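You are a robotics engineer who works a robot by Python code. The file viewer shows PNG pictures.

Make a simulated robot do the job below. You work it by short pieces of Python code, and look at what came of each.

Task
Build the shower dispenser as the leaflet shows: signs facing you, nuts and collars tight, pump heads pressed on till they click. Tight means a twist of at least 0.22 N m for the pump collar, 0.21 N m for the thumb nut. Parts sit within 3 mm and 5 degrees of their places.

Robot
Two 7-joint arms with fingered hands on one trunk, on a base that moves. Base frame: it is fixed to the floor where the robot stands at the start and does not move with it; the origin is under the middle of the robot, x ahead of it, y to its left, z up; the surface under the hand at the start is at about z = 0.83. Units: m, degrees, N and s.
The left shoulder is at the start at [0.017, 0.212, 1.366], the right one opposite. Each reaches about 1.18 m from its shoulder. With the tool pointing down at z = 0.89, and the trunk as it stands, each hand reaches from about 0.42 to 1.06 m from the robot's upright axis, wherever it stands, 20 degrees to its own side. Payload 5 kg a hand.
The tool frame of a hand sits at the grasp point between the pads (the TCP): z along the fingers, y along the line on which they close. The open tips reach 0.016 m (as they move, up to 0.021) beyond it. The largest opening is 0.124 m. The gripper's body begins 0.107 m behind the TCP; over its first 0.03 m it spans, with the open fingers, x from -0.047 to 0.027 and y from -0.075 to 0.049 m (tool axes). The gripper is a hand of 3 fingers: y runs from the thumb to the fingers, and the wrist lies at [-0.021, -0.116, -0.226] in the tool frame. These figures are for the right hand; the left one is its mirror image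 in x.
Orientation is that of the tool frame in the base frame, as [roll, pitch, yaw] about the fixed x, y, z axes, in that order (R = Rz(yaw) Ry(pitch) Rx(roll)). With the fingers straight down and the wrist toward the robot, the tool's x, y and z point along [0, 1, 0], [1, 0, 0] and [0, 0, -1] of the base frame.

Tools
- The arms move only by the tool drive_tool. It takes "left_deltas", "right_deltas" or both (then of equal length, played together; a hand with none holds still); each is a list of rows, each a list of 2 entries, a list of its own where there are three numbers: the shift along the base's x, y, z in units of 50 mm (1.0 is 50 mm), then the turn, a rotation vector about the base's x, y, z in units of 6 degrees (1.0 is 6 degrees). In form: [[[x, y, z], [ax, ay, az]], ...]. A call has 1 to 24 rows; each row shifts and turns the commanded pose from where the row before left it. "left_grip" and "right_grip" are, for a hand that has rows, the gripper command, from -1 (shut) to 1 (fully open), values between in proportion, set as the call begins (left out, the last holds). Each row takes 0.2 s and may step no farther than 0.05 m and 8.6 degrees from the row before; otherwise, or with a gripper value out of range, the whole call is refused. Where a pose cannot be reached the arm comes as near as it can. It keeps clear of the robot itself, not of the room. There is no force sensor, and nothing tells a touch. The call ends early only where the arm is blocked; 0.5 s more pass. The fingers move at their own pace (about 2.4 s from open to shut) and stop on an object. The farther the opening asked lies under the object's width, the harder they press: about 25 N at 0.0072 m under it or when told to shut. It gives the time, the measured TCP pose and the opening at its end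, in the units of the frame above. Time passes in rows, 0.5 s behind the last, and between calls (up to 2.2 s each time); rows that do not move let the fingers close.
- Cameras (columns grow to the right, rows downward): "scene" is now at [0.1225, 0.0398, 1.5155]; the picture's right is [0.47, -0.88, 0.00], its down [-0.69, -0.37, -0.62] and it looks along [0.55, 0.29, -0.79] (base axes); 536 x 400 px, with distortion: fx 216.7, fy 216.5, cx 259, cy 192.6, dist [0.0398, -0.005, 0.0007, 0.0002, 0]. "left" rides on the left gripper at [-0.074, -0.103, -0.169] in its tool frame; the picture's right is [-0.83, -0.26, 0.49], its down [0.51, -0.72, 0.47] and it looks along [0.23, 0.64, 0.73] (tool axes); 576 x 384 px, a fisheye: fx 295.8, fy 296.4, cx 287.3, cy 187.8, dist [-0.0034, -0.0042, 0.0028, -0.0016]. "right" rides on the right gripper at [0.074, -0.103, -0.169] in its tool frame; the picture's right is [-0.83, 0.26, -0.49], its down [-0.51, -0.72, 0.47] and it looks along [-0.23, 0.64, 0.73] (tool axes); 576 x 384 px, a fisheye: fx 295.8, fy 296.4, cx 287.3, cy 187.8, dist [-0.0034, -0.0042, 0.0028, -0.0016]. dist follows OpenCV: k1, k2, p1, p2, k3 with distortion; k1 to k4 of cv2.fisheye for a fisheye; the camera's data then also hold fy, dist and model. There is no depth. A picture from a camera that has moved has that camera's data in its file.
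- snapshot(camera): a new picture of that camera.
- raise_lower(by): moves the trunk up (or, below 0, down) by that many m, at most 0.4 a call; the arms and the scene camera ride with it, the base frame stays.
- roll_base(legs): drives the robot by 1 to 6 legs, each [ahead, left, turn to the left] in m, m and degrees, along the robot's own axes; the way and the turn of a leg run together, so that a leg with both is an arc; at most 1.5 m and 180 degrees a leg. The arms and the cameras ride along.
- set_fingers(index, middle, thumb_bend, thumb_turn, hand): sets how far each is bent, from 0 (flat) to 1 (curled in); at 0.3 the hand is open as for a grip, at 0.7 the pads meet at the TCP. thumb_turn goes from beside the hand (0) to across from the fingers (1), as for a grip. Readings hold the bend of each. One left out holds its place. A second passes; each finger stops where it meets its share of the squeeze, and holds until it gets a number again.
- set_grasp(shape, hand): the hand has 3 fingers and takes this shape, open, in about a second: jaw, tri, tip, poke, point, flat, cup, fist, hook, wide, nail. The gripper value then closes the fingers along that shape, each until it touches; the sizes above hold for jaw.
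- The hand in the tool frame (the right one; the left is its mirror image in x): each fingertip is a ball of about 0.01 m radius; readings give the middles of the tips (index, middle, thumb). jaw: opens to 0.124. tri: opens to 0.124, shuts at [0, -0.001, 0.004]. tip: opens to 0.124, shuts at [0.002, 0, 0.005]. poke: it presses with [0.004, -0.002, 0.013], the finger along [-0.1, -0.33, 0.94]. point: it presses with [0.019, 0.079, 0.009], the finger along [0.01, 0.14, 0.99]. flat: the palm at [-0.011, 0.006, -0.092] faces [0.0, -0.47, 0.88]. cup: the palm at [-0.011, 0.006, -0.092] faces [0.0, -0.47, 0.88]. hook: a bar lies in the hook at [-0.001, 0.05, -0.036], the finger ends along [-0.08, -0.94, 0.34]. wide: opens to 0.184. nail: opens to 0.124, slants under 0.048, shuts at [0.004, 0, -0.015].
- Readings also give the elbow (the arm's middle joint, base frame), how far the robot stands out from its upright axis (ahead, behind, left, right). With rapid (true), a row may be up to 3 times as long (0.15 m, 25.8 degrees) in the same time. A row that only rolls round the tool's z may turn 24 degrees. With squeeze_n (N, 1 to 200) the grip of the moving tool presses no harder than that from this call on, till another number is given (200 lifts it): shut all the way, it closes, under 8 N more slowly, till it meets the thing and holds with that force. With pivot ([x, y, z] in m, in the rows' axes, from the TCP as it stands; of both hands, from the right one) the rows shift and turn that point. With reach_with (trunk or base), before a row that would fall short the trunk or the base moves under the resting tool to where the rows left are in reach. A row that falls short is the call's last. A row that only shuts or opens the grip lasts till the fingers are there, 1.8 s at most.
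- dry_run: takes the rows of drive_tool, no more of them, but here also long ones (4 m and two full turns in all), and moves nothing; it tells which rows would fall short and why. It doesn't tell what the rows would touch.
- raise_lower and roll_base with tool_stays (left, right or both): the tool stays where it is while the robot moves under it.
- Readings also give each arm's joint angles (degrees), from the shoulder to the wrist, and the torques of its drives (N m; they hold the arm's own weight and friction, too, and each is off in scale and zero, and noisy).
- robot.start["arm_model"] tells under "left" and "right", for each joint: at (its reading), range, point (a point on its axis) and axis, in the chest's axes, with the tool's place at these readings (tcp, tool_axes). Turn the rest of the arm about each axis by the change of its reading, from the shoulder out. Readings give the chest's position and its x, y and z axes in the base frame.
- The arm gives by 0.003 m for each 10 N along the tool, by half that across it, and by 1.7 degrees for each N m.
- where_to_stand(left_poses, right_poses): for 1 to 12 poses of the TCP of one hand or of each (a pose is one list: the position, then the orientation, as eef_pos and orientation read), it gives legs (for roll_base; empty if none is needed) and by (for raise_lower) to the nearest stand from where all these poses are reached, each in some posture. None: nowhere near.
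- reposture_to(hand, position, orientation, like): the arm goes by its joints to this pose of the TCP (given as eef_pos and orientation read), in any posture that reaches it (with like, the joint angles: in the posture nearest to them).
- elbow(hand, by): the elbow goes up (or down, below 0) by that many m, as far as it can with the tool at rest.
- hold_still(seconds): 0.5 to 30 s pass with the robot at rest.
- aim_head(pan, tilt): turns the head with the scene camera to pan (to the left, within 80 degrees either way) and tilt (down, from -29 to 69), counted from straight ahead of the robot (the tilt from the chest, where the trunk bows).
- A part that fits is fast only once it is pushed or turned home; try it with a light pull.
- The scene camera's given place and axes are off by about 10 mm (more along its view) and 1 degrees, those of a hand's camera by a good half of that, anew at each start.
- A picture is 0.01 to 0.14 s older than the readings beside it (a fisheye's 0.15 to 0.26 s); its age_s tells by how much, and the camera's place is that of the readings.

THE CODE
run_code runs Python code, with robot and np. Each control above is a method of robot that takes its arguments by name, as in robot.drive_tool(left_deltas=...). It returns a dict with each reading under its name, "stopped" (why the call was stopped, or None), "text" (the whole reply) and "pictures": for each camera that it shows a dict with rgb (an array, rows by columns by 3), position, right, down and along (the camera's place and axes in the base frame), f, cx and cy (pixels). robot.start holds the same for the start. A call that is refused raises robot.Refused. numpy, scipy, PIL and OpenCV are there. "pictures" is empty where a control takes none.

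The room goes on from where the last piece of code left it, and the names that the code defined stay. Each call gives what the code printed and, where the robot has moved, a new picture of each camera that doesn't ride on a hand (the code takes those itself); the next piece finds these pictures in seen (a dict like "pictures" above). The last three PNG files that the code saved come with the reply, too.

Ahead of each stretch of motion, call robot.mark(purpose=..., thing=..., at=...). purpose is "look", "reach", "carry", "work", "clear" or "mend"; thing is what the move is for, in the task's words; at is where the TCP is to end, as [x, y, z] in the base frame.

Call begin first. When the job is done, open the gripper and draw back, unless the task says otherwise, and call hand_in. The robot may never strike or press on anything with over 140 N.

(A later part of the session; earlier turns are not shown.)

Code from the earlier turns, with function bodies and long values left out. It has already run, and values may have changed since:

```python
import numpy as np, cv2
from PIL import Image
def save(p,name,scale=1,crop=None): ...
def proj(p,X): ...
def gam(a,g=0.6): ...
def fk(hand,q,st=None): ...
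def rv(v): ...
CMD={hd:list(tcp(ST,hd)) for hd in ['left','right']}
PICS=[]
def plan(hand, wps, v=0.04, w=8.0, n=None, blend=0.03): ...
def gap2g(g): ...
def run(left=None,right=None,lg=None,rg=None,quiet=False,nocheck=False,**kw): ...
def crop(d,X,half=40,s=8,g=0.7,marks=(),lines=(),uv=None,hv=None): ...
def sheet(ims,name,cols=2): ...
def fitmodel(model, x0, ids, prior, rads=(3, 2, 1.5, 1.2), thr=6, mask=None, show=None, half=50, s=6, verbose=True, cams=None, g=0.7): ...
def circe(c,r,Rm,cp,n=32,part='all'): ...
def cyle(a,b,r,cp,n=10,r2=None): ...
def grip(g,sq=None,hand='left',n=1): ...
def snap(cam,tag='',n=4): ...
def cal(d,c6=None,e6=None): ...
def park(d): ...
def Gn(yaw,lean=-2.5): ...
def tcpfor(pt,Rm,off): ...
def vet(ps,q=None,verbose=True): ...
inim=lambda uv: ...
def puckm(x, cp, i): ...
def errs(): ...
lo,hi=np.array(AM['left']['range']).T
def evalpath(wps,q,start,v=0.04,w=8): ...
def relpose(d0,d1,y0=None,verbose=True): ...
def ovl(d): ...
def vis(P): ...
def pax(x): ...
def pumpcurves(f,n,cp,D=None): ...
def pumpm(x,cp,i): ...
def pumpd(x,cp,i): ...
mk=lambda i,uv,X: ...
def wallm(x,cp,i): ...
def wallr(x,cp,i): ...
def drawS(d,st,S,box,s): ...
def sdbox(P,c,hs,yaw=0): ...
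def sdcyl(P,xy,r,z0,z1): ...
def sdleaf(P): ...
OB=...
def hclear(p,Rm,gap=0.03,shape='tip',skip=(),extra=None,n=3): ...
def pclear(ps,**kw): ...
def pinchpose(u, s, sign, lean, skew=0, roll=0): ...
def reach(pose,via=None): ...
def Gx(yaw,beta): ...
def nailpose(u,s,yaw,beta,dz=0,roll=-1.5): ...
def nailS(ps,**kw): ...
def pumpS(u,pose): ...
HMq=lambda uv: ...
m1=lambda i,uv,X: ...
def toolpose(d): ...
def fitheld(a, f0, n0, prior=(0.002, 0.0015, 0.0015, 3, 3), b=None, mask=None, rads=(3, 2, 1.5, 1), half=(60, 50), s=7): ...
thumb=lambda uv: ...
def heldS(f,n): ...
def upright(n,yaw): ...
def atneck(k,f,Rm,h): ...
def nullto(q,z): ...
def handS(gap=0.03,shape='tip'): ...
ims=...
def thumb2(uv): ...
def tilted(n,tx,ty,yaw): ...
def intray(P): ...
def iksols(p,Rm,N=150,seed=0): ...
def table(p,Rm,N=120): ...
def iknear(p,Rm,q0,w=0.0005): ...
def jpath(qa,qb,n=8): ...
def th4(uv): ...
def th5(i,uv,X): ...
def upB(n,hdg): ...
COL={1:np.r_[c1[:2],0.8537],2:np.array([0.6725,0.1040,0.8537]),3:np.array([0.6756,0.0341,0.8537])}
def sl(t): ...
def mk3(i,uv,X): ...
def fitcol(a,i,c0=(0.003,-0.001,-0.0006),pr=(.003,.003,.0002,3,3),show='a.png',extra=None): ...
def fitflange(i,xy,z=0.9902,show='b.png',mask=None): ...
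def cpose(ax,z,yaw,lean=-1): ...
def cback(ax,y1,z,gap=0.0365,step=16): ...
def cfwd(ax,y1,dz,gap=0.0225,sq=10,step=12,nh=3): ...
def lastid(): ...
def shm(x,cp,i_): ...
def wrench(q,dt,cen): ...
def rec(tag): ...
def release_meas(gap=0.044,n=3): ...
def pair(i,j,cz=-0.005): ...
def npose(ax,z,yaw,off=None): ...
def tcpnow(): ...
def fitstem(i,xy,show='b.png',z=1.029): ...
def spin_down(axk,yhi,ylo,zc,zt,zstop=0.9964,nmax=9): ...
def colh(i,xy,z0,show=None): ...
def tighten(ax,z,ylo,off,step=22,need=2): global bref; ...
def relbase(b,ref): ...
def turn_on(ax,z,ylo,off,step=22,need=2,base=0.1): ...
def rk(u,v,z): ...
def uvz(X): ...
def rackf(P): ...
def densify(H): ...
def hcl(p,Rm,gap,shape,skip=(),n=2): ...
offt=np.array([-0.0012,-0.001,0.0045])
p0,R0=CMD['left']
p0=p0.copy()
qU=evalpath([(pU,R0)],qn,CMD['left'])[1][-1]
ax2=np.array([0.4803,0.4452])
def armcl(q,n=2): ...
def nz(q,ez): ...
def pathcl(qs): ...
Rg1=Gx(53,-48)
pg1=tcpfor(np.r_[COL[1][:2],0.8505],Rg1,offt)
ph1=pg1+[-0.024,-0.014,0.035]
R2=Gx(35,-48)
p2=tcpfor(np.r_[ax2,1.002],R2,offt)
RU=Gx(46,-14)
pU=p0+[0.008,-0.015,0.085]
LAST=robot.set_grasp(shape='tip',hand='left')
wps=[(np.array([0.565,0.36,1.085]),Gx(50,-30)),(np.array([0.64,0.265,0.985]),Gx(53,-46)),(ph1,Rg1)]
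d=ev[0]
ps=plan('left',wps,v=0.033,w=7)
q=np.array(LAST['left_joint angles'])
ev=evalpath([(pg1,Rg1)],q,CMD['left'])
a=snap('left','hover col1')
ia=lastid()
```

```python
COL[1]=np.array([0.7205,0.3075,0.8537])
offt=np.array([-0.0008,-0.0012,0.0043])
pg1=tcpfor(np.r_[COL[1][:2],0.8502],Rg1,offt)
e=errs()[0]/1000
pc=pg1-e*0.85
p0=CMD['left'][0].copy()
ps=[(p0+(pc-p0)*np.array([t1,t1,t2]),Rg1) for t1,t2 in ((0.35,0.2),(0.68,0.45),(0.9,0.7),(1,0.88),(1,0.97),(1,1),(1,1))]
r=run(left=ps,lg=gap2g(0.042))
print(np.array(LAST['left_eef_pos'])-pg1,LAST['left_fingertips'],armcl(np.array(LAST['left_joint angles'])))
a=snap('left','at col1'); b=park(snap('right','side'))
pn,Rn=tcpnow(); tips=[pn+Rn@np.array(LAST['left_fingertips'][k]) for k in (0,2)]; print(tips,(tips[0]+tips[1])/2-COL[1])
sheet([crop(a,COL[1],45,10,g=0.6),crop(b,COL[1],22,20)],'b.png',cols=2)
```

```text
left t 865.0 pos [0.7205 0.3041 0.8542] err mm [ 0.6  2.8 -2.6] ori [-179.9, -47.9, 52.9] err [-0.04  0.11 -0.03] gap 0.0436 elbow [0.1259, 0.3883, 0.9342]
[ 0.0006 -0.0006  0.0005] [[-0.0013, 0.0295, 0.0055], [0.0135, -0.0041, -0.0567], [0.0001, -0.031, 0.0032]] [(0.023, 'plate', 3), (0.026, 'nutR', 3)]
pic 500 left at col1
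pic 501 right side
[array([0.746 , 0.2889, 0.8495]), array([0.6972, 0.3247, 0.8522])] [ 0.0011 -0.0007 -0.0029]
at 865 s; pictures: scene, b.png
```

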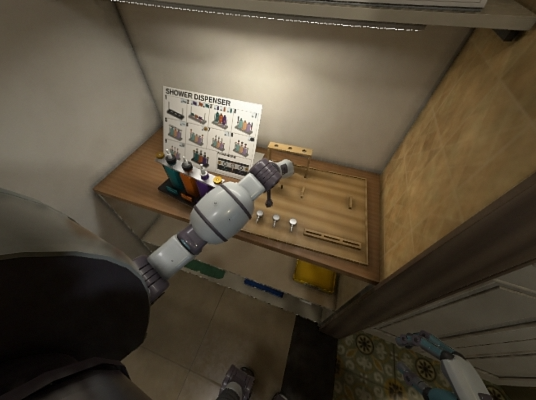

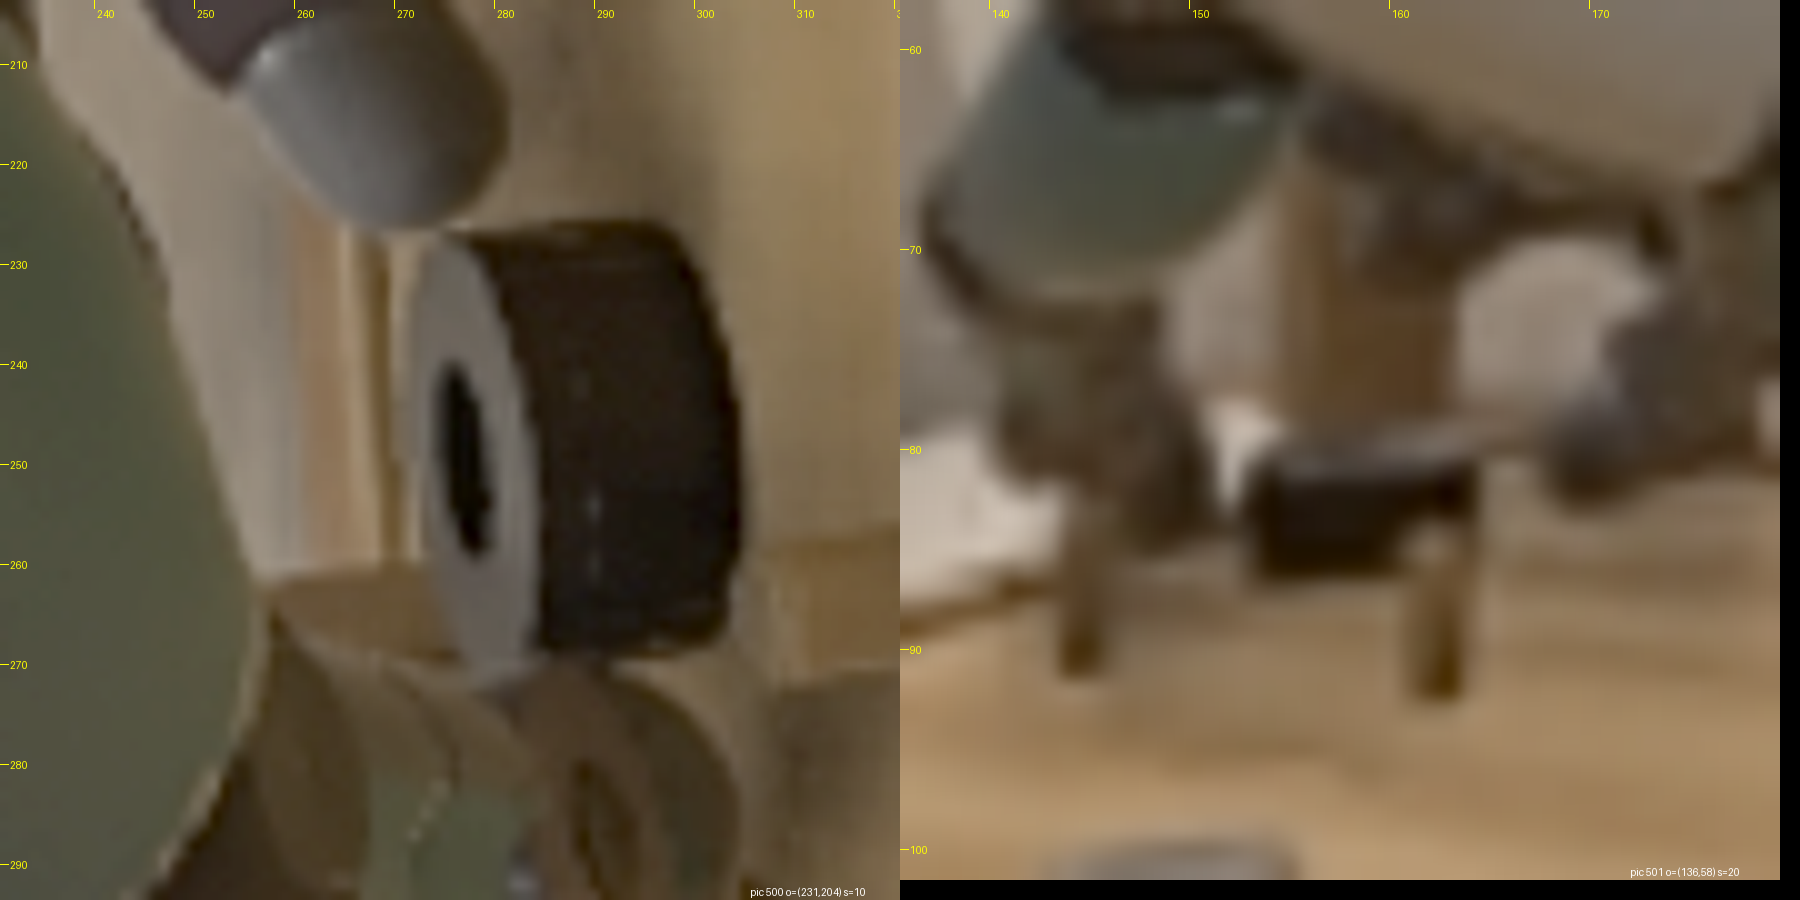

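```python
import inspect
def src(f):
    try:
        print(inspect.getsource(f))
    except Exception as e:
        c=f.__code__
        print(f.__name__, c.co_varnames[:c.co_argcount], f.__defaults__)
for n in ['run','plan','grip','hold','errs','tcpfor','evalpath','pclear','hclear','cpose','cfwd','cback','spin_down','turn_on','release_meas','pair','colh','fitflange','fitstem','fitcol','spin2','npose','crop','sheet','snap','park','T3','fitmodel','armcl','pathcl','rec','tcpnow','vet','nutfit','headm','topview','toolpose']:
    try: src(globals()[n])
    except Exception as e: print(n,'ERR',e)
print(LAST['text'])
print(CMD)
print(OB.keys())
```

```text
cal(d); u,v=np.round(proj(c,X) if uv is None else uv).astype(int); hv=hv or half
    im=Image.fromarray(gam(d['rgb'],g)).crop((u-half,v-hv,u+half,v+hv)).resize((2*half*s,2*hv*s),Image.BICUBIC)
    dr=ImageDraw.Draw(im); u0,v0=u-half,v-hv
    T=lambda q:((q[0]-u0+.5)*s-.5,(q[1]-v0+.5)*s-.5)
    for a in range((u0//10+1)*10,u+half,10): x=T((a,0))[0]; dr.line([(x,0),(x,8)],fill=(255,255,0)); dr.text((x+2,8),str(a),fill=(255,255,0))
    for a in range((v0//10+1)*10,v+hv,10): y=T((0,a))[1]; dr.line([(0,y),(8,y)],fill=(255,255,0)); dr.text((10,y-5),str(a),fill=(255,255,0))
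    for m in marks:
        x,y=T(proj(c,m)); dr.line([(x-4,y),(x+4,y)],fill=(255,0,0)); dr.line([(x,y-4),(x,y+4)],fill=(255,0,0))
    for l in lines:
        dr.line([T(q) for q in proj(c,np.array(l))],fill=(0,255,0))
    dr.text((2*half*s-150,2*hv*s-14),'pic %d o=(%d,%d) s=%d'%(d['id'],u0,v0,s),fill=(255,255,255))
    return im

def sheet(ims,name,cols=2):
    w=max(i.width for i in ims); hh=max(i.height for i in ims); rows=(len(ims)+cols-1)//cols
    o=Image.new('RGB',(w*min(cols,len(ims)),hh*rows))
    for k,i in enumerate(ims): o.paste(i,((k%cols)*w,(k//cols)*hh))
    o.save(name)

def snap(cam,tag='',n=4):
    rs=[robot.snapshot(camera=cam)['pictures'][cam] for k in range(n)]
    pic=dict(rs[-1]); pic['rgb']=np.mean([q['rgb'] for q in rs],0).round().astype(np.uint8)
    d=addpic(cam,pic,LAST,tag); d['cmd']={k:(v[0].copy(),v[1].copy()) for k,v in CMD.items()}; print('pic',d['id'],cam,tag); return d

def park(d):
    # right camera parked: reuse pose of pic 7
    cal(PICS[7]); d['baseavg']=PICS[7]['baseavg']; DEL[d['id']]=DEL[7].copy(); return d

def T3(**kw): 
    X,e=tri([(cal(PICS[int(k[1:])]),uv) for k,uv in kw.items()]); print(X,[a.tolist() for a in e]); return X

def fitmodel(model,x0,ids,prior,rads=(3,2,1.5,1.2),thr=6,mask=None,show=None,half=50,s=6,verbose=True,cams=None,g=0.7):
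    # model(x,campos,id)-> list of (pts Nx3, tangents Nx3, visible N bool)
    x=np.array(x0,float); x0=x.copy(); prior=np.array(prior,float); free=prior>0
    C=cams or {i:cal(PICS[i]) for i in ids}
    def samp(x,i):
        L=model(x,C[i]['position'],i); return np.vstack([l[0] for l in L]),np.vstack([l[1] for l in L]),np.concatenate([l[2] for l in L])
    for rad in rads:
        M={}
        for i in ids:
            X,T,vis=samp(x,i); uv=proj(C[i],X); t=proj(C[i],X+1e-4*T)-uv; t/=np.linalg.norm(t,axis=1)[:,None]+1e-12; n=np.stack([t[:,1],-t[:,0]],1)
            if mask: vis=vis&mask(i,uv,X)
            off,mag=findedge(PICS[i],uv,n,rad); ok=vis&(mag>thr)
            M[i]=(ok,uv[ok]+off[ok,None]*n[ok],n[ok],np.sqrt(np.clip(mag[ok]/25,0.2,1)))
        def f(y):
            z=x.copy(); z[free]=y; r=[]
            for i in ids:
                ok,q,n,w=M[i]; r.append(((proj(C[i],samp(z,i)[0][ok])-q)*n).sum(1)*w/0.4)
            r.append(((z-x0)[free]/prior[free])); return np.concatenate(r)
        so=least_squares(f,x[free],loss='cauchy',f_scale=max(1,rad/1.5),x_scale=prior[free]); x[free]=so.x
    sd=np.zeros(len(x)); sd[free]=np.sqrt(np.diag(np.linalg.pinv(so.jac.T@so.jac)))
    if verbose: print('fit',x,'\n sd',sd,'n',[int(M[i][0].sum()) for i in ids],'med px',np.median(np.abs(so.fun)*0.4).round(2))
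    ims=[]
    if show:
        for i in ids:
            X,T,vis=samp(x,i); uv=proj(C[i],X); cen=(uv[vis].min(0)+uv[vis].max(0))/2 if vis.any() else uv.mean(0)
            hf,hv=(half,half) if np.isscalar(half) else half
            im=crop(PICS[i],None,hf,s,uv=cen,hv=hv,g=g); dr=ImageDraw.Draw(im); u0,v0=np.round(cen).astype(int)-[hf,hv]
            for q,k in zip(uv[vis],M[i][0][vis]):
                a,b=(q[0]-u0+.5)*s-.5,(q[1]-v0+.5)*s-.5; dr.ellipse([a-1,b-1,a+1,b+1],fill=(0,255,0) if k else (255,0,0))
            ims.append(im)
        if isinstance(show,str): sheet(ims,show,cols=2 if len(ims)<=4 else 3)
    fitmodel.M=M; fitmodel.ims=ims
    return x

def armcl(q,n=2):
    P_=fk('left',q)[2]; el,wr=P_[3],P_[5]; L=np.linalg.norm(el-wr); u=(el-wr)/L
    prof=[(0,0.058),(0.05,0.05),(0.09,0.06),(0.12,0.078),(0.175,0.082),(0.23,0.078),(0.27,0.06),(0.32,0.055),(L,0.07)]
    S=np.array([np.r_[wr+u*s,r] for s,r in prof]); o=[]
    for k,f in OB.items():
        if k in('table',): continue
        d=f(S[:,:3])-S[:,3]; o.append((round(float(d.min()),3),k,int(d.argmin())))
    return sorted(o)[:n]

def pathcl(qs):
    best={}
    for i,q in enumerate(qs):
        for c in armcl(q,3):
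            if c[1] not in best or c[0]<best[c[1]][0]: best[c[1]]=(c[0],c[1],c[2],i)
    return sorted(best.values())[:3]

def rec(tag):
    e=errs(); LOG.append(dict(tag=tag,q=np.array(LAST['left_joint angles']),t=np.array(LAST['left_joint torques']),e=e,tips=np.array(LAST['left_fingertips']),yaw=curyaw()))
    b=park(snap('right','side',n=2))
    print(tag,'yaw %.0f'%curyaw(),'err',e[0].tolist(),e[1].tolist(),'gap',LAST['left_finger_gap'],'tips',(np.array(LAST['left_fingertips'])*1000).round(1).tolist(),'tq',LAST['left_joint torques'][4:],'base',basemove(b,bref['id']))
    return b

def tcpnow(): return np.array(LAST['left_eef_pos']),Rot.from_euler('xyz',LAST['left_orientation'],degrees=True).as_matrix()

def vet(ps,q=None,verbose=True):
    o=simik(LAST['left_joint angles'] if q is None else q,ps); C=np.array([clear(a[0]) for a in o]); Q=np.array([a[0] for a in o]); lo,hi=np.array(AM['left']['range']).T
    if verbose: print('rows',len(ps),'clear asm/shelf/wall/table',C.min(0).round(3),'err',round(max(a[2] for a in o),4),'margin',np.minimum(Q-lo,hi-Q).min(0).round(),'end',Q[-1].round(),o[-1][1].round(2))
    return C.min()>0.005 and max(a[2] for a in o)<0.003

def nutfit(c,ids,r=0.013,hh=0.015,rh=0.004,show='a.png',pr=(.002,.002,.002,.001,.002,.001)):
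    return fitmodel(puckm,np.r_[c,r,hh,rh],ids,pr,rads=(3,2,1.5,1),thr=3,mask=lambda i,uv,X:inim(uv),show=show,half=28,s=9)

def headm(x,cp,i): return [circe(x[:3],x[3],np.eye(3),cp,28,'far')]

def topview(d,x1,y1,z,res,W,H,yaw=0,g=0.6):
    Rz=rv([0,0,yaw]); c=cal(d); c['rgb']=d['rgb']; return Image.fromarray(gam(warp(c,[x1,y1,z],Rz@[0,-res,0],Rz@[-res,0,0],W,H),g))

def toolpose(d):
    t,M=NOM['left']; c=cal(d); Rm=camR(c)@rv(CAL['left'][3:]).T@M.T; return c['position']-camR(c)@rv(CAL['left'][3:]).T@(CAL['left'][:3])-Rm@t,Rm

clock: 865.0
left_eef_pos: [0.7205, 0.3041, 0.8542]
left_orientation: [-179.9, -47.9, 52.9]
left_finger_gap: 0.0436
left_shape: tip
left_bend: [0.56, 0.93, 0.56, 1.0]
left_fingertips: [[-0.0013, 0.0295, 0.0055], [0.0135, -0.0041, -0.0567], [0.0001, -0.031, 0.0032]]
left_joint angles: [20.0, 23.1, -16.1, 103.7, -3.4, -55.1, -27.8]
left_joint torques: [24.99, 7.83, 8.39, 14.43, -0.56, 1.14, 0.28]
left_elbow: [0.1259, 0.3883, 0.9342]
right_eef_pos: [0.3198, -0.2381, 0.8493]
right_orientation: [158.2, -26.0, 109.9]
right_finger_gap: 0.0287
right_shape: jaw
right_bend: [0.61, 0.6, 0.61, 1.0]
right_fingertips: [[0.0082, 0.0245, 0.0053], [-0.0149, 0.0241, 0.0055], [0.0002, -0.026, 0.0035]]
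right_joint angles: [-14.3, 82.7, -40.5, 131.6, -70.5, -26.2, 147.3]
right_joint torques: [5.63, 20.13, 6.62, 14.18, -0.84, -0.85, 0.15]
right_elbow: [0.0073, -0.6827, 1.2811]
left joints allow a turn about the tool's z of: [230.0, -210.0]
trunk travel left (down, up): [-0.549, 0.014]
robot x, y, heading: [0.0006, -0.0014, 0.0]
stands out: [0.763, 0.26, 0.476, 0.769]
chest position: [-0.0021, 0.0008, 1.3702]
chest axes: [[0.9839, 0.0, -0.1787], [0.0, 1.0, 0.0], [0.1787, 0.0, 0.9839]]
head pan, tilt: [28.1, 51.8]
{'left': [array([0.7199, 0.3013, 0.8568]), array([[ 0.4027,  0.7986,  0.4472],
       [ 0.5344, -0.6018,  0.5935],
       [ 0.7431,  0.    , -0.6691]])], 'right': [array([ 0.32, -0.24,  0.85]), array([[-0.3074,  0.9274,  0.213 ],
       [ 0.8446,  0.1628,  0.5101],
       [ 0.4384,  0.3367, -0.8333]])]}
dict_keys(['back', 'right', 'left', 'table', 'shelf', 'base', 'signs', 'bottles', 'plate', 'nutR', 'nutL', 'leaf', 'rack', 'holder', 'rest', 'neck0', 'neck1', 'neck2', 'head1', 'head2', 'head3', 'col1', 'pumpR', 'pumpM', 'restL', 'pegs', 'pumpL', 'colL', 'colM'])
at 865 s; pictures: none, as the robot has not moved
```

```python
a=snap('left','col1 flank')
print(COL, pg1, ph1, p2, pc, offt)
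im=Image.fromarray(gam(a['rgb'],0.7)).resize((1152,768),Image.BICUBIC); im.save('a.png')
sheet([crop(a,COL[1],45,9,marks=[COL[1]])],'b.png')
p,Rm=tcpnow(); print([(p+Rm@np.array(t)).round(4) for t in LAST['left_fingertips']])
```

```text
pic 502 left col1 flank
{1: array([0.7205, 0.3075, 0.8537]), 2: array([0.6725, 0.104 , 0.8537]), 3: array([0.6744, 0.0336, 0.8537])} [0.7199 0.3047 0.8537] [0.6955 0.2906 0.8894] [0.4788 0.4429 1.0059] [0.7199 0.3013 0.8568] [-0.0008 -0.0012  0.0043]
[array([0.746 , 0.2889, 0.8495]), array([0.6974, 0.2802, 0.9022]), array([0.6972, 0.3247, 0.8522])]
at 865 s; pictures: a.png, b.png
```

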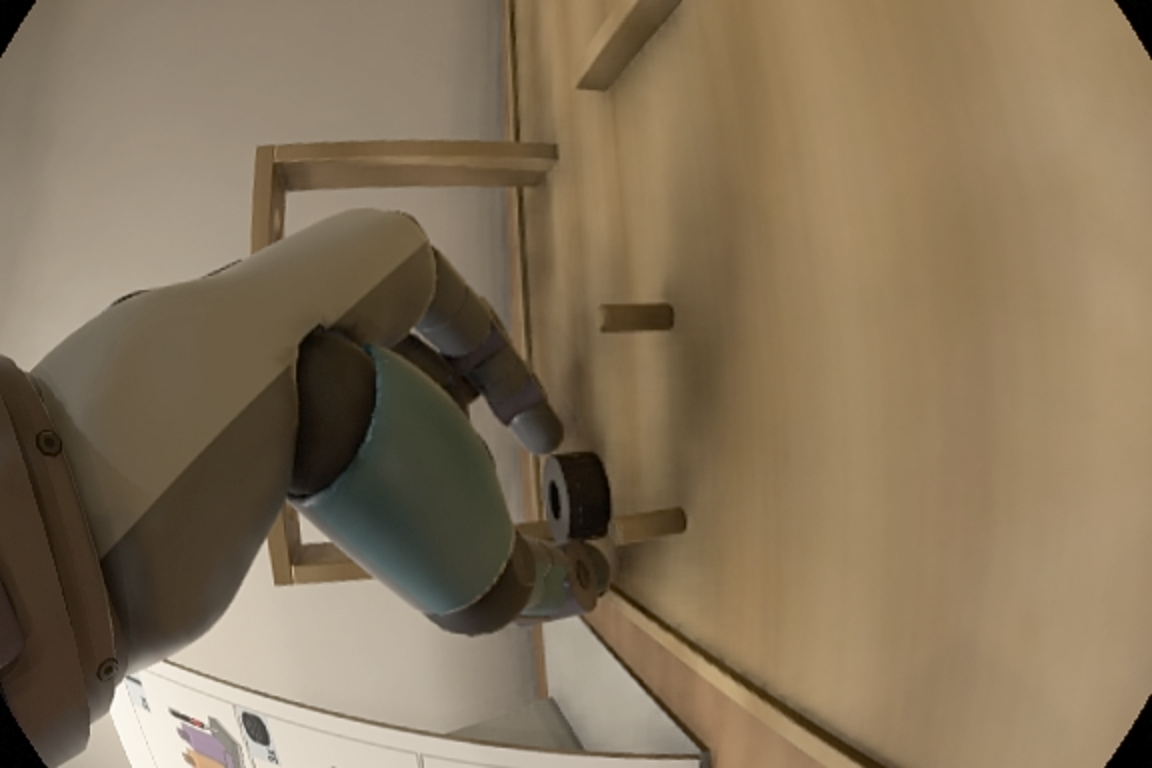

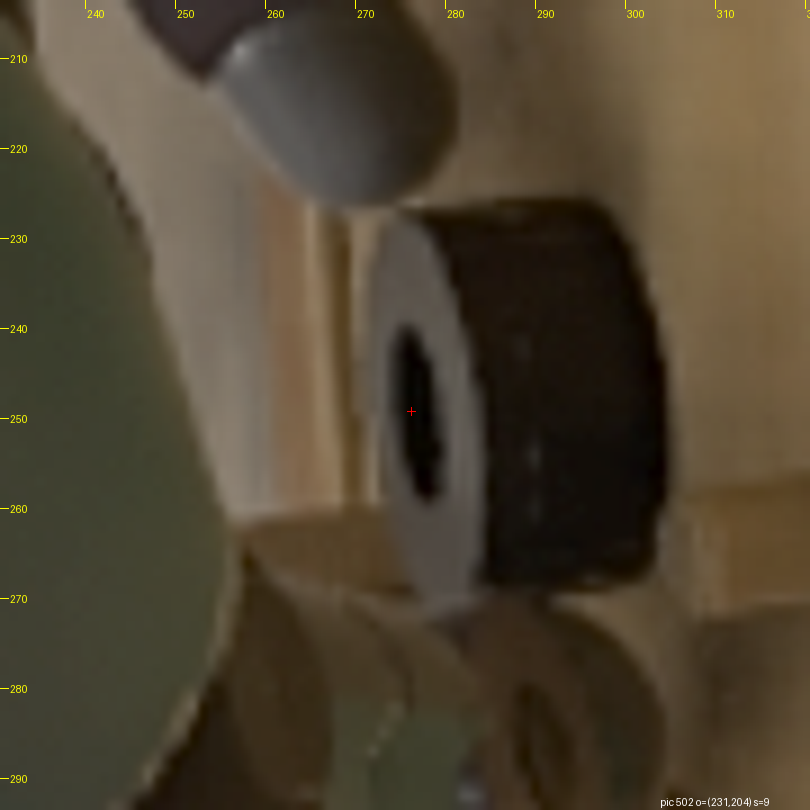

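```python
robot.mark(purpose='reach',thing='pump collar',at=[0.7195,0.3048,0.8527])
p0=CMD['left'][0]
pc2=p0+np.array([-0.0010,0.0007,-0.0015])
run(left=[(pc2,Rg1)]*2,quiet=True)
print(errs())
grip(0.0275,9,n=4)
print(errs())
a=snap('left','col1 pinched')
p,Rm=tcpnow(); print([(p+Rm@np.array(t)).round(4) for t in LAST['left_fingertips']])
sheet([crop(a,COL[1],45,9,marks=[COL[1]])],'b.png')
```

```text
(array([ 1.2,  1.1, -1.8]), array([-0.04,  0.11, -0.03]))
left t 867.2 pos [0.7195 0.3044 0.8525] err mm [ 0.6  2.4 -2.8] ori [180.0, -47.9, 53.0] err [-0.08  0.06 -0.  ] gap 0.0331 elbow [0.1215, 0.3927, 0.9337]
tips [[-0.0001, 0.0258, 0.0049], [0.0132, -0.0037, -0.0656], [0.0005, -0.0235, 0.0025]] bend [0.59, 0.98, 0.6, 1.0]
(array([ 0.6,  2.4, -2.8]), array([-0.08,  0.06, -0.  ]))
pic 503 left col1 pinched
[array([0.7423, 0.2917, 0.8491]), array([0.6926, 0.2748, 0.9063]), array([0.7021, 0.3203, 0.8512])]
at 867 s; pictures: scene, b.png
```

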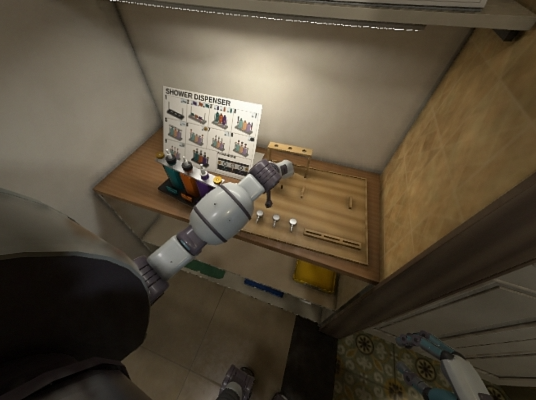

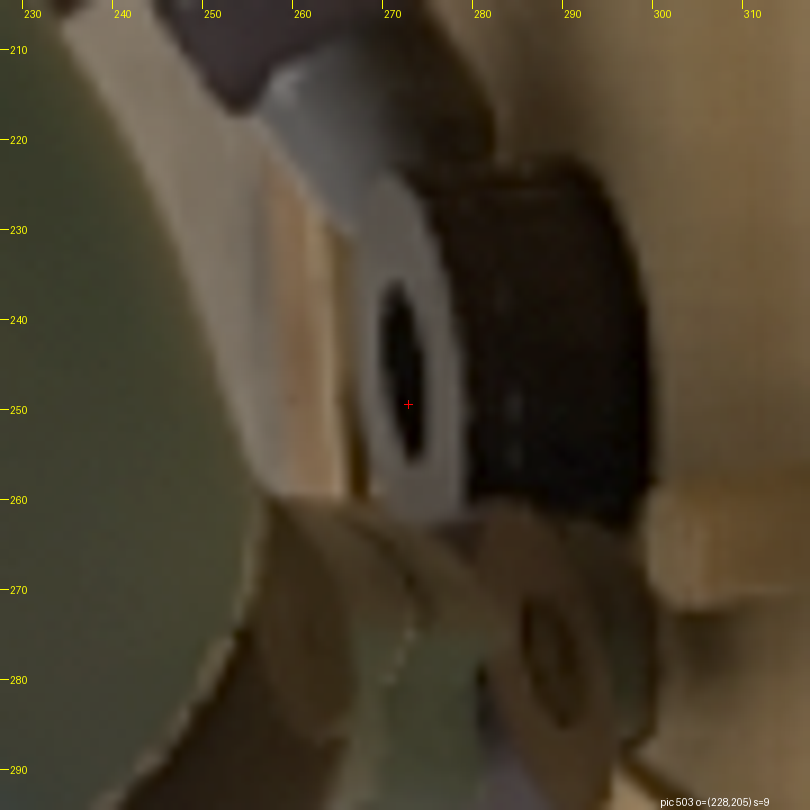

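```python
OB.pop('col1',None)
for yw in (35,28,20):
    R2=Gx(yw,-48)
    p2=tcpfor(np.r_[ax2,1.002],R2,offt)
    wps=[(pc2+[-0.004,-0.002,0.014],Rg1),(ph1,Rg1),(np.array([0.635,0.275,1.0]),Rg1),(p2+[0.045,-0.045,0.08],R2),(p2+[0,0,0.052],R2)]
    d,Q=evalpath(wps,LAST['left_joint angles'],CMD['left'])
    ps=plan('left',wps,v=0.03,w=6,blend=0.02)
    print(yw,d,Q[-1].round(),'\n ',pclear(ps,gap=0.033,shape='tip',skip=('table',)),'\n ',pathcl(Q))
    d2,Q2=evalpath([(p2,R2)],Q[-1],wps[-1]); print('   down',d2,Q2[-1].round(),hclear(p2,R2,gap=0.04,shape='tip',n=4),pathcl(Q2))
print(lo,hi)
```

```text
35 {'marg': np.float64(4.0), 'q6': np.float64(57.0), 'elb': (np.float64(0.93), np.float64(1.06)), 'err': np.float64(0.0), 'cl': array([0.04, 0.22, 0.17, 0.06]), 'trav': np.float64(257.0), 'n': 12} [-18.  45.  29. 140.  48. -57. -51.] 
  [(0.0225, 'pegs', 6, 0), (0.0228, 'rack', 20, 0), (0.0229, 'pumpR', 5, 14), (0.0449, 'pumpM', 5, 15)] 
  [(0.034, 'plate', 3, 0), (0.036, 'nutR', 3, 0), (0.039, 'bottles', 3, 0)]
   down {'marg': np.float64(5.0), 'q6': np.float64(52.0), 'elb': (np.float64(1.05), np.float64(1.06)), 'err': np.float64(0.0), 'cl': array([0.16, 0.3 , 0.17, 0.25]), 'trav': np.float64(19.0), 'n': 3} [-20.  41.  25. 137.  45. -52. -55.] [(0.0118, 'pumpR', 5), (0.0123, 'neck2', 5), (0.0136, 'nutR', 0), (0.0217, 'plate', 0)] [(0.181, 'pumpR', 0, 2), (0.191, 'pumpM', 0, 2), (0.193, 'left', 8, 0)]
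28 {'marg': np.float64(6.0), 'q6': np.float64(53.0), 'elb': (np.float64(0.93), np.float64(1.09)), 'err': np.float64(0.0), 'cl': array([0.04, 0.22, 0.15, 0.06]), 'trav': np.float64(289.0), 'n': 12} [-21.  47.  32. 137.  59. -53. -60.] 
  [(0.0225, 'pegs', 6, 0), (0.0228, 'rack', 20, 0), (0.0231, 'pumpR', 5, 14), (0.0429, 'pumpM', 5, 15)] 
  [(0.034, 'plate', 3, 0), (0.036, 'nutR', 3, 0), (0.039, 'bottles', 3, 0)]
   down {'marg': np.float64(7.0), 'q6': np.float64(48.0), 'elb': (np.float64(1.07), np.float64(1.08)), 'err': np.float64(0.0), 'cl': array([0.16, 0.3 , 0.15, 0.25]), 'trav': np.float64(18.0), 'n': 3} [-23.  45.  28. 134.  56. -48. -64.] [(0.0108, 'nutR', 0), (0.0118, 'pumpR', 5), (0.0123, 'neck2', 5), (0.0216, 'colM', 5)] [(0.175, 'left', 8, 0), (0.181, 'pumpR', 0, 2), (0.184, 'pumpM', 0, 2)]
20 {'marg': np.float64(8.0), 'q6': np.float64(50.0), 'elb': (np.float64(0.93), np.float64(1.12)), 'err': np.float64(0.0), 'cl': array([0.04, 0.22, 0.12, 0.06]), 'trav': np.float64(326.0), 'n': 12} [-24.  50.  35. 134.  71. -50. -72.] 
  [(0.0225, 'pegs', 6, 0), (0.0228, 'rack', 20, 0), (0.0234, 'pumpR', 5, 14), (0.041, 'pumpM', 5, 15)] 
  [(0.034, 'plate', 3, 0), (0.036, 'nutR', 3, 0), (0.039, 'bottles', 3, 0)]
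   down {'marg': np.float64(10.0), 'q6': np.float64(46.0), 'elb': (np.float64(1.1), np.float64(1.11)), 'err': np.float64(0.0), 'cl': array([0.16, 0.29, 0.14, 0.25]), 'trav': np.float64(17.0), 'n': 3} [-25.  48.  30. 132.  69. -46. -77.] [(0.0083, 'nutR', 0), (0.0118, 'pumpR', 5), (0.0123, 'neck2', 5), (0.0191, 'colM', 5)] [(0.159, 'left', 8, 0), (0.176, 'pumpM', 0, 2), (0.181, 'pumpR', 0, 2)]
[ -66.  -23. -147.    2. -164. -115. -172.] [170. 147. 147. 144. 164. 115. 172.]
at 867 s; pictures: none, as the robot has not moved
```

```python
R2=Gx(30,-48); p2=tcpfor(np.r_[ax2,1.002],R2,offt)
robot.mark(purpose='carry',thing='pump collar',at=p2.round(4).tolist())
ps=plan('left',[(pc2+[-0.003,-0.002,0.014],Rg1),(ph1+[-0.006,-0.003,0.012],Rg1)],v=0.014,blend=0.008)
run(left=ps+[ps[-1]])
a=snap('left','col1 lifted'); print(LAST['left_fingertips'])
tp,Rt=toolpose(a)
sheet([crop(a,tp+Rt@np.array(offt),45,9)],'b.png')
```

```text
left t 868.8 pos [0.6896 0.2904 0.8994] err mm [ 0.1  2.8 -2. ] ori [-179.9, -47.9, 52.8] err [-0.04  0.11 -0.13] gap 0.0321 elbow [0.1108, 0.3927, 0.9314]
pic 504 left col1 lifted
[[-0.0001, 0.0258, 0.0049], [0.0136, -0.0036, -0.0677], [-0.0002, -0.0254, 0.0034]]
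at 869 s; pictures: scene, b.png
```

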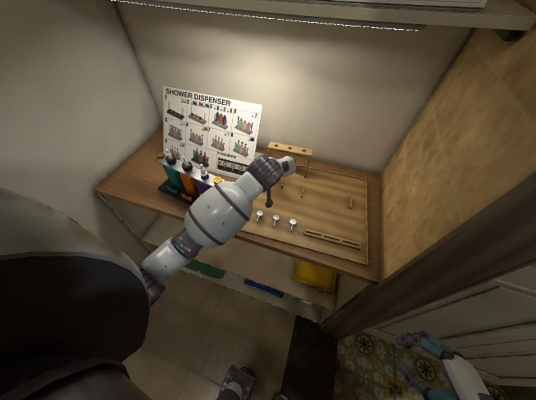

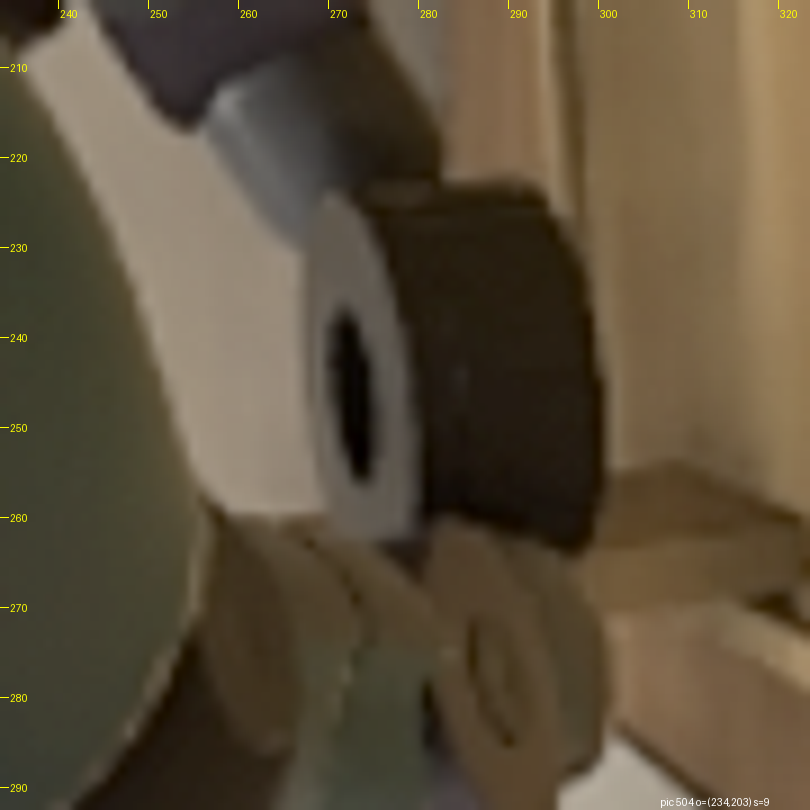

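```python
wps=[(np.array([0.635,0.275,1.0]),Rg1),(p2+[0.045,-0.045,0.08],R2),(p2+[0,-0.002,0.053],R2)]
ps=plan('left',wps,v=0.026,w=5,blend=0.03)
d,Q=evalpath(wps,LAST['left_joint angles'],CMD['left']); print(d,pathcl(Q),pclear(ps,gap=0.033,shape='tip',skip=('table',)))
assert vet(ps)
run(left=ps+[ps[-1]]*2)
a=snap('left','col1 hover'); print(LAST['left_fingertips'])
tp,Rt=toolpose(a)
b=park(snap('right','side'))
sheet([crop(a,np.r_[ax2,1.035],55,8,marks=[np.r_[ax2,1.029],np.r_[ax2,1.0127],np.r_[ax2,0.990]]),crop(b,np.r_[ax2,1.02],30,14,marks=[np.r_[ax2,1.029]])],'b.png')
```

```text
{'marg': np.float64(5.0), 'q6': np.float64(55.0), 'elb': (np.float64(0.93), np.float64(1.08)), 'err': np.float64(0.0), 'cl': array([0.07, 0.22, 0.15, 0.09]), 'trav': np.float64(259.0), 'n': 11} [(0.066, 'nutR', 3, 0), (0.066, 'plate', 3, 0), (0.072, 'bottles', 3, 0)] [(0.0231, 'pumpR', 5, 15), (0.0388, 'rack', 2, 0), (0.0419, 'pegs', 5, 0), (0.0456, 'pumpM', 5, 16)]
rows 17 clear asm/shelf/wall/table [0.067 0.224 0.158 0.082] err 0.0 margin [ 47.  46. 116.   5. 109.  39. 114.] end [-19.  45.  31. 138.  55. -55. -58.] [-0.11  0.57  1.07]
left t 872.7 pos [0.4789 0.4429 1.0553] err mm [ 0.3  2.1 -3.2] ori [-179.9, -48.0, 29.7] err [ 0.06  0.03 -0.23] gap 0.0299 elbow [-0.1192, 0.5686, 1.0745]
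pic 505 left col1 hover
[[-0.0007, 0.0259, 0.0064], [0.0136, -0.0037, -0.0686], [-0.0012, -0.0238, 0.0025]]
pic 506 right side
at 873 s; pictures: scene, b.png
```

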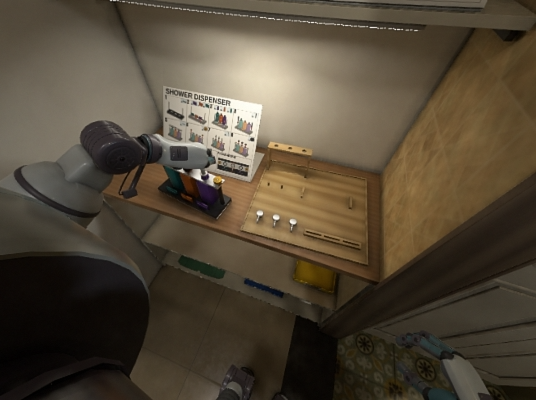

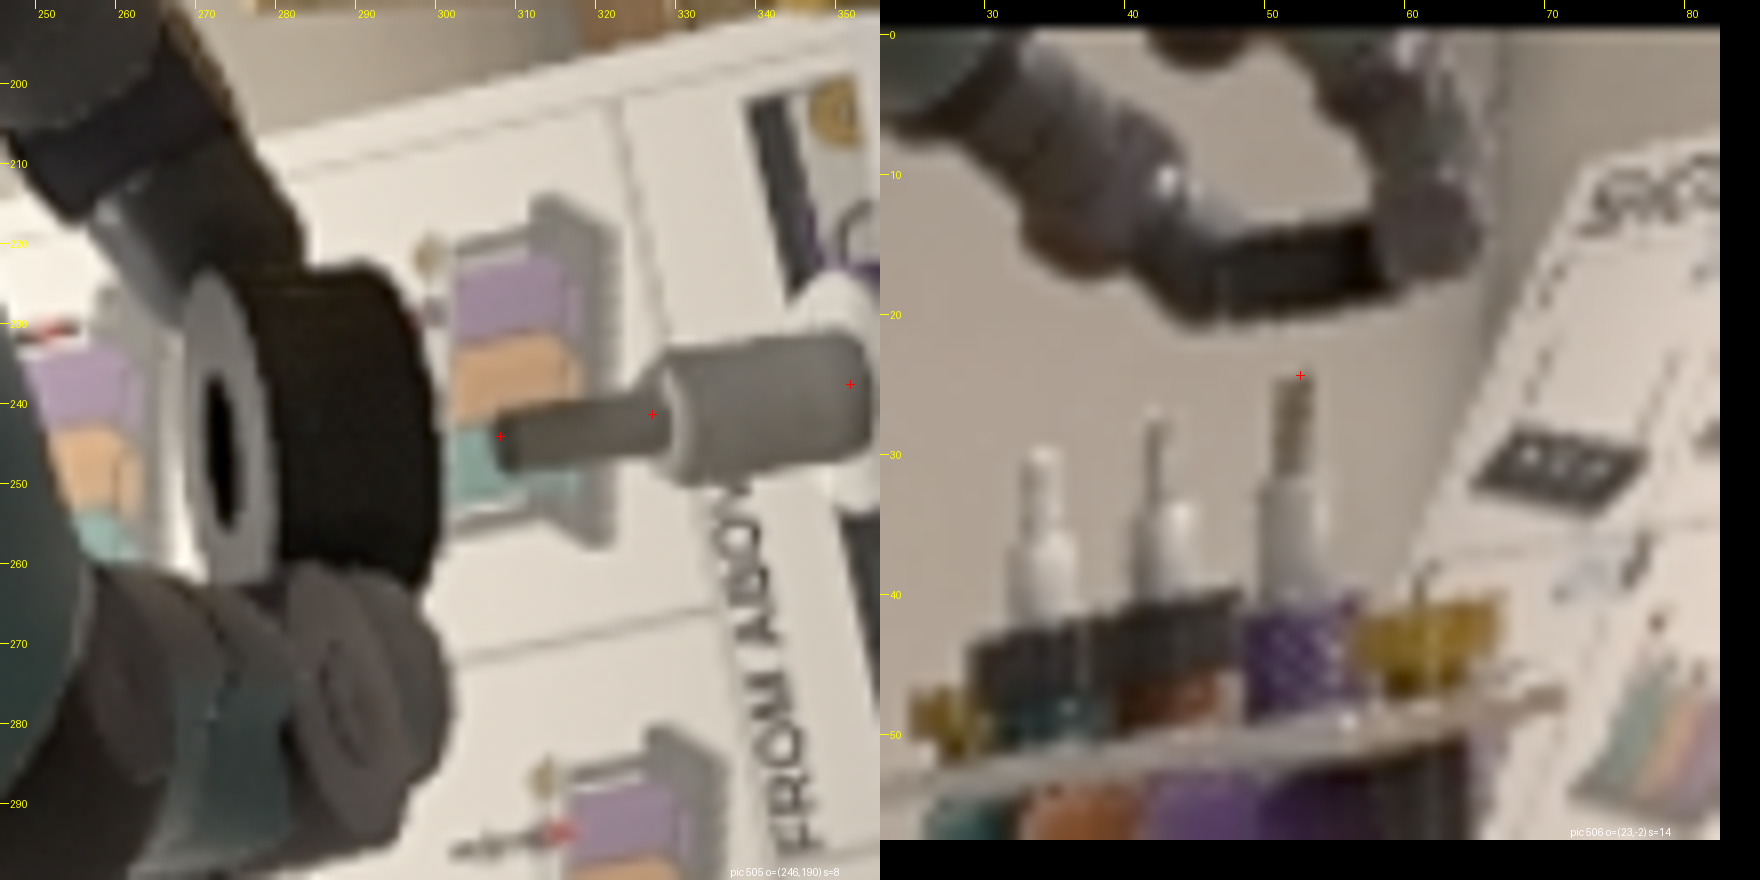

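```python
def colw(x,cp,i_):
    c=np.array(x[:3]); Rz=rv([x[3],x[4],0]); up=Rz[:,2]
    out=[circe(c,0.0075,Rz,cp,n=24),circe(c,0.0166,Rz,cp,n=48),circe(c-0.0155*up,0.0166,Rz,cp,n=48,part='near')]
    return out+cyle(c,c-0.0155*up,0.0166,cp,n=5)
def mkc(i_,uv,X): return inim(uv)&(uv[:,1]<258.5)
for i in (502,504,505):
    d=PICS[i]; tp,Rt=toolpose(d)
    c0=COL[1] if i==502 else tp+Rt@np.array(offt)+[0.001,-0.0015,0.004]
    x=fitmodel(colw,np.r_[c0,0,0],[i],prior=np.array([.002,.002,.002,3,3]),mask=mkc if i>502 else (lambda i_,uv,X:inim(uv)),rads=(3,2,1.5,1),thr=2.5,show=True,half=32,s=9)
    print(i,'in tool',(Rt.T@(x[:3]-tp)).round(4),'world-rel',(x[:3]-tp).round(4)); 
    if i==502: ims=[]
    ims+=fitmodel.ims
xc=x
def pumpm(x,cp,i_):
    xy=x[:2]; dz=x[2]
    return cyle(np.r_[xy,1.029+dz],np.r_[xy,1.0135+dz],0.0034,cp,n=8)+cyle(np.r_[xy,1.0127+dz],np.r_[xy,0.993+dz],0.0066,cp,n=8)+[circe(np.r_[xy,1.029+dz],0.0034,np.eye(3),cp,n=16),circe(np.r_[xy,1.0127+dz],0.0066,np.eye(3),cp,n=24,part='near'),circe(np.r_[xy,0.9902+dz],0.0118,np.eye(3),cp,n=32,part='near'),circe(np.r_[xy,0.9902+dz],0.0066,np.eye(3),cp,n=24,part='near')]
xp=fitmodel(pumpm,np.r_[ax2,0],[505],prior=np.array([.002,.002,.001]),mask=lambda i_,uv,X:inim(uv),rads=(2.5,1.5,1),thr=2.5,show=True,half=36,s=8)
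sheet(ims+fitmodel.ims,'a.png')
print('collar - pump',(xc[:2]-xp[:2]).round(4), 'cam',cal(PICS[505])['position'])
```

```text
fit [ 0.7197  0.3073  0.8535  0.0772 -0.5659] 
 sd [0.0008 0.0004 0.0003 0.3582 0.3653] n [101] med px 0.15
502 in tool [ 0.0002 -0.0025  0.002 ] world-rel [-0.001   0.0028 -0.0012]
fit [ 0.6907  0.2913  0.901  -0.0364 -0.1987] 
 sd [0.0011 0.0004 0.0003 0.3887 0.3257] n [76] med px 0.14
504 in tool [ 0.0018 -0.     -0.0003] world-rel [0.0006 0.0008 0.0015]
fit [0.4806 0.4435 1.0564 1.3445 0.8771] 
 sd [0.0011 0.0001 0.0003 0.4062 0.3494] n [77] med px 0.15
505 in tool [0.0017 0.0006 0.0007] world-rel [0.0018 0.0003 0.0008]
fit [ 0.4844  0.4458 -0.0021] 
 sd [0.0009 0.0001 0.0005] n [84] med px 0.28
collar - pump [-0.0038 -0.0023] cam [0.2685 0.447  1.1125]
at 873 s; pictures: a.png
```

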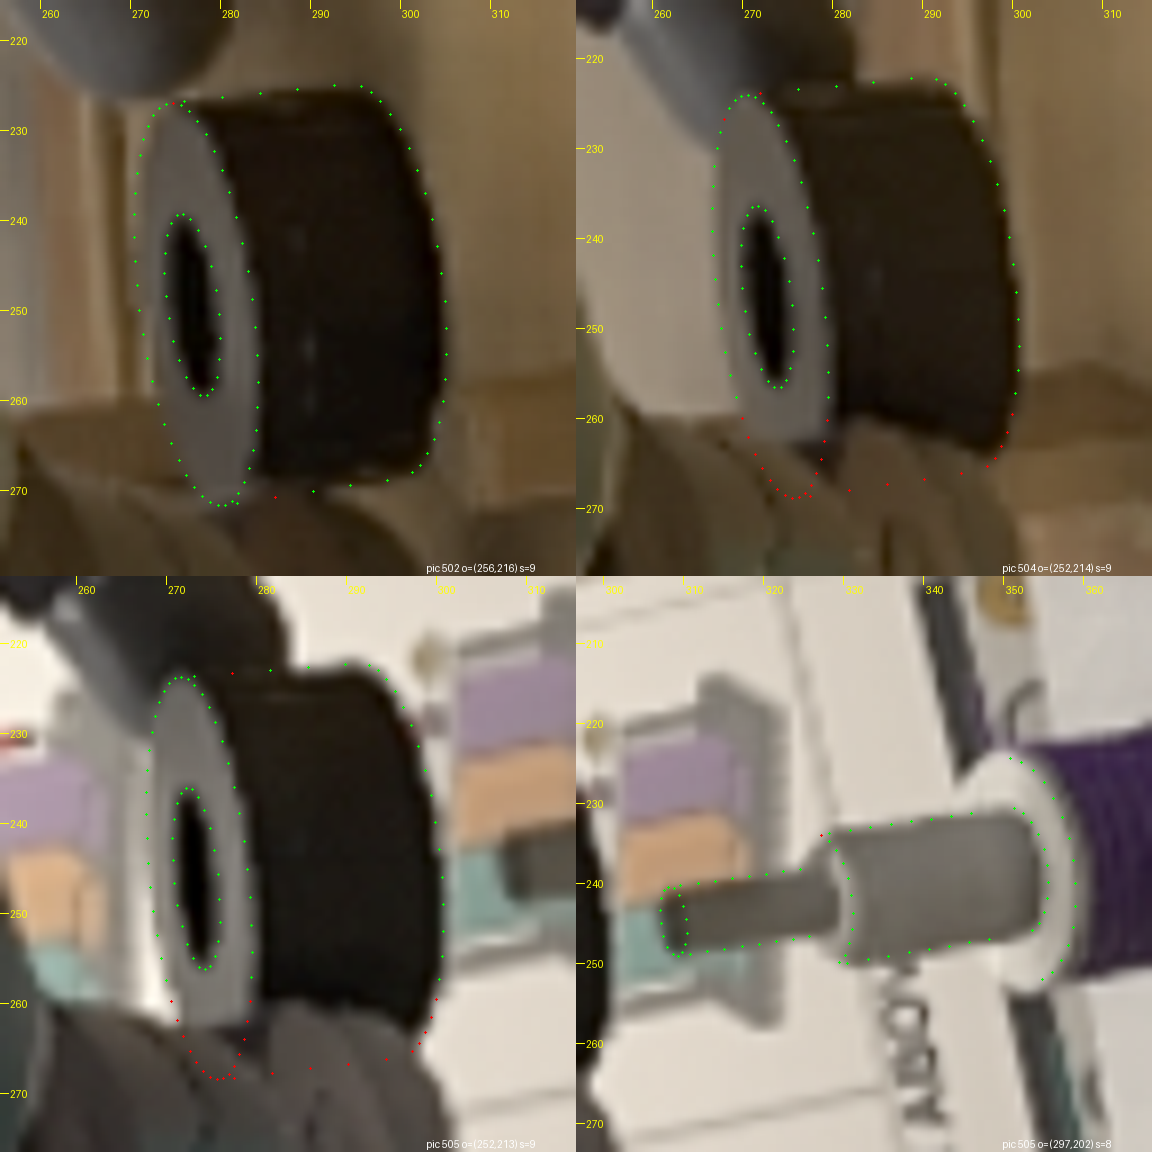

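```python
b=park(snap('right','side',n=10)); ib=b['id']
print(cal(b)['position'])
for X in (np.r_[ax2,1.03],np.r_[ax2+[0.001,0],1.03],np.r_[ax2+[0,0.001],1.03],np.r_[ax2,1.031]): print(proj(cal(b),X))
def pm2(x,cp,i_):
    xy=x[:2]; dz=x[2]
    return cyle(np.r_[xy,1.028+dz],np.r_[xy,1.015+dz],0.0034,cp,n=6)+cyle(np.r_[xy,1.010+dz],np.r_[xy,0.994+dz],0.0066,cp,n=6)
xq=fitmodel(pm2,np.r_[ax2,0],[ib],prior=np.array([.003,0,0]),mask=lambda i_,uv,X:inim(uv),rads=(1.5,1),thr=2,show=True,half=16,s=24); ims=fitmodel.ims
im=crop(b,np.r_[ax2,1.045],16,24,lines=[[xc[:3]+[0.0166*np.cos(t),0.0166*np.sin(t),dz] for t in np.linspace(0,2*np.pi,40)] for dz in (0,-0.0155)])
sheet(ims+[im],'a.png')
g=b['rgb'].astype(float).mean(2); np.set_printoptions(linewidth=200); print(g[12:28,41:63].round().astype(int))
```

```text
pic 507 right side
[ 0.165  -0.2799  0.9961]
[52.5628 23.9679]
[52.9203 23.915 ]
[52.4072 24.0101]
[52.5671 23.5575]
fit [0.4786 0.4452 0.    ] 
 sd [0.0003 0.     0.    ] n [23] med px 0.08
[[ 41  47  57  48 102 101 110 121 126 126 126 128 127 127 129 128 110  43  31  29  32  31]
 [ 34  35  31  48  77  88  96 103 124 132 130 131  96  90  81  58  42  34  33  31  32  33]
 [ 26  24  22  33  46  63  80  79  61  53  38  42  25  22  19   6   5  25  35  33  35  35]
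 [ 21  18  21  26  28  32  34  25  14  13  10  12  10   9   8   4   3  24  36  34  35  32]
 [ 15  16  19  22  21  18  16  14  14  14  14  14  14  13   8   4   3  17  38  36  33  34]
 [ 26  13  17  19  19  17  23  18  16  15  15  14  13  12   8   4   3  10  41  40  40  37]
 [ 84  31  15  19  18  14  24  17  16  16  15  14  12  10   6   3   3   7  26  54  88  85]
 [128  77  28  19  18  15  23  17  14  14  10  11   9  10  13  26  29  45  56  92 121 119]
 [135 122  70  36  23  26  46  25  29  38  30  44  49  59  71 101 107 123 124 121 121 118]
 [132 134 125  90  69  78 103  88  96 122 112 134 130 137 134 131 129 128 126 122 121 115]
 [132 132 133 133 134 134 135 135 135 134 132 134 132 132 129 128 128 126 124 122 120 115]
 [131 130 131 131 132 131 131 133 133 132 132 132 131 131 129 128 127 127 125 123 121 116]
 [131 130 130 131 131 131 132 132 132 132 132 131 108 132 130 129 128 128 127 125 122 118]
 [131 132 131 131 131 132 132 132 132 131  91  72  65 130 130 129 129 129 128 126 122 118]
 [133 135 131 132 132 133 133 132 133 134  85  58  77 134 131 130 130 130 128 126 123 120]
 [135 151 133 139 133 133 132 133 133 135  74  54  71 134 132 131 131 130 129 127 123 119]]
at 873 s; pictures: a.png
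```

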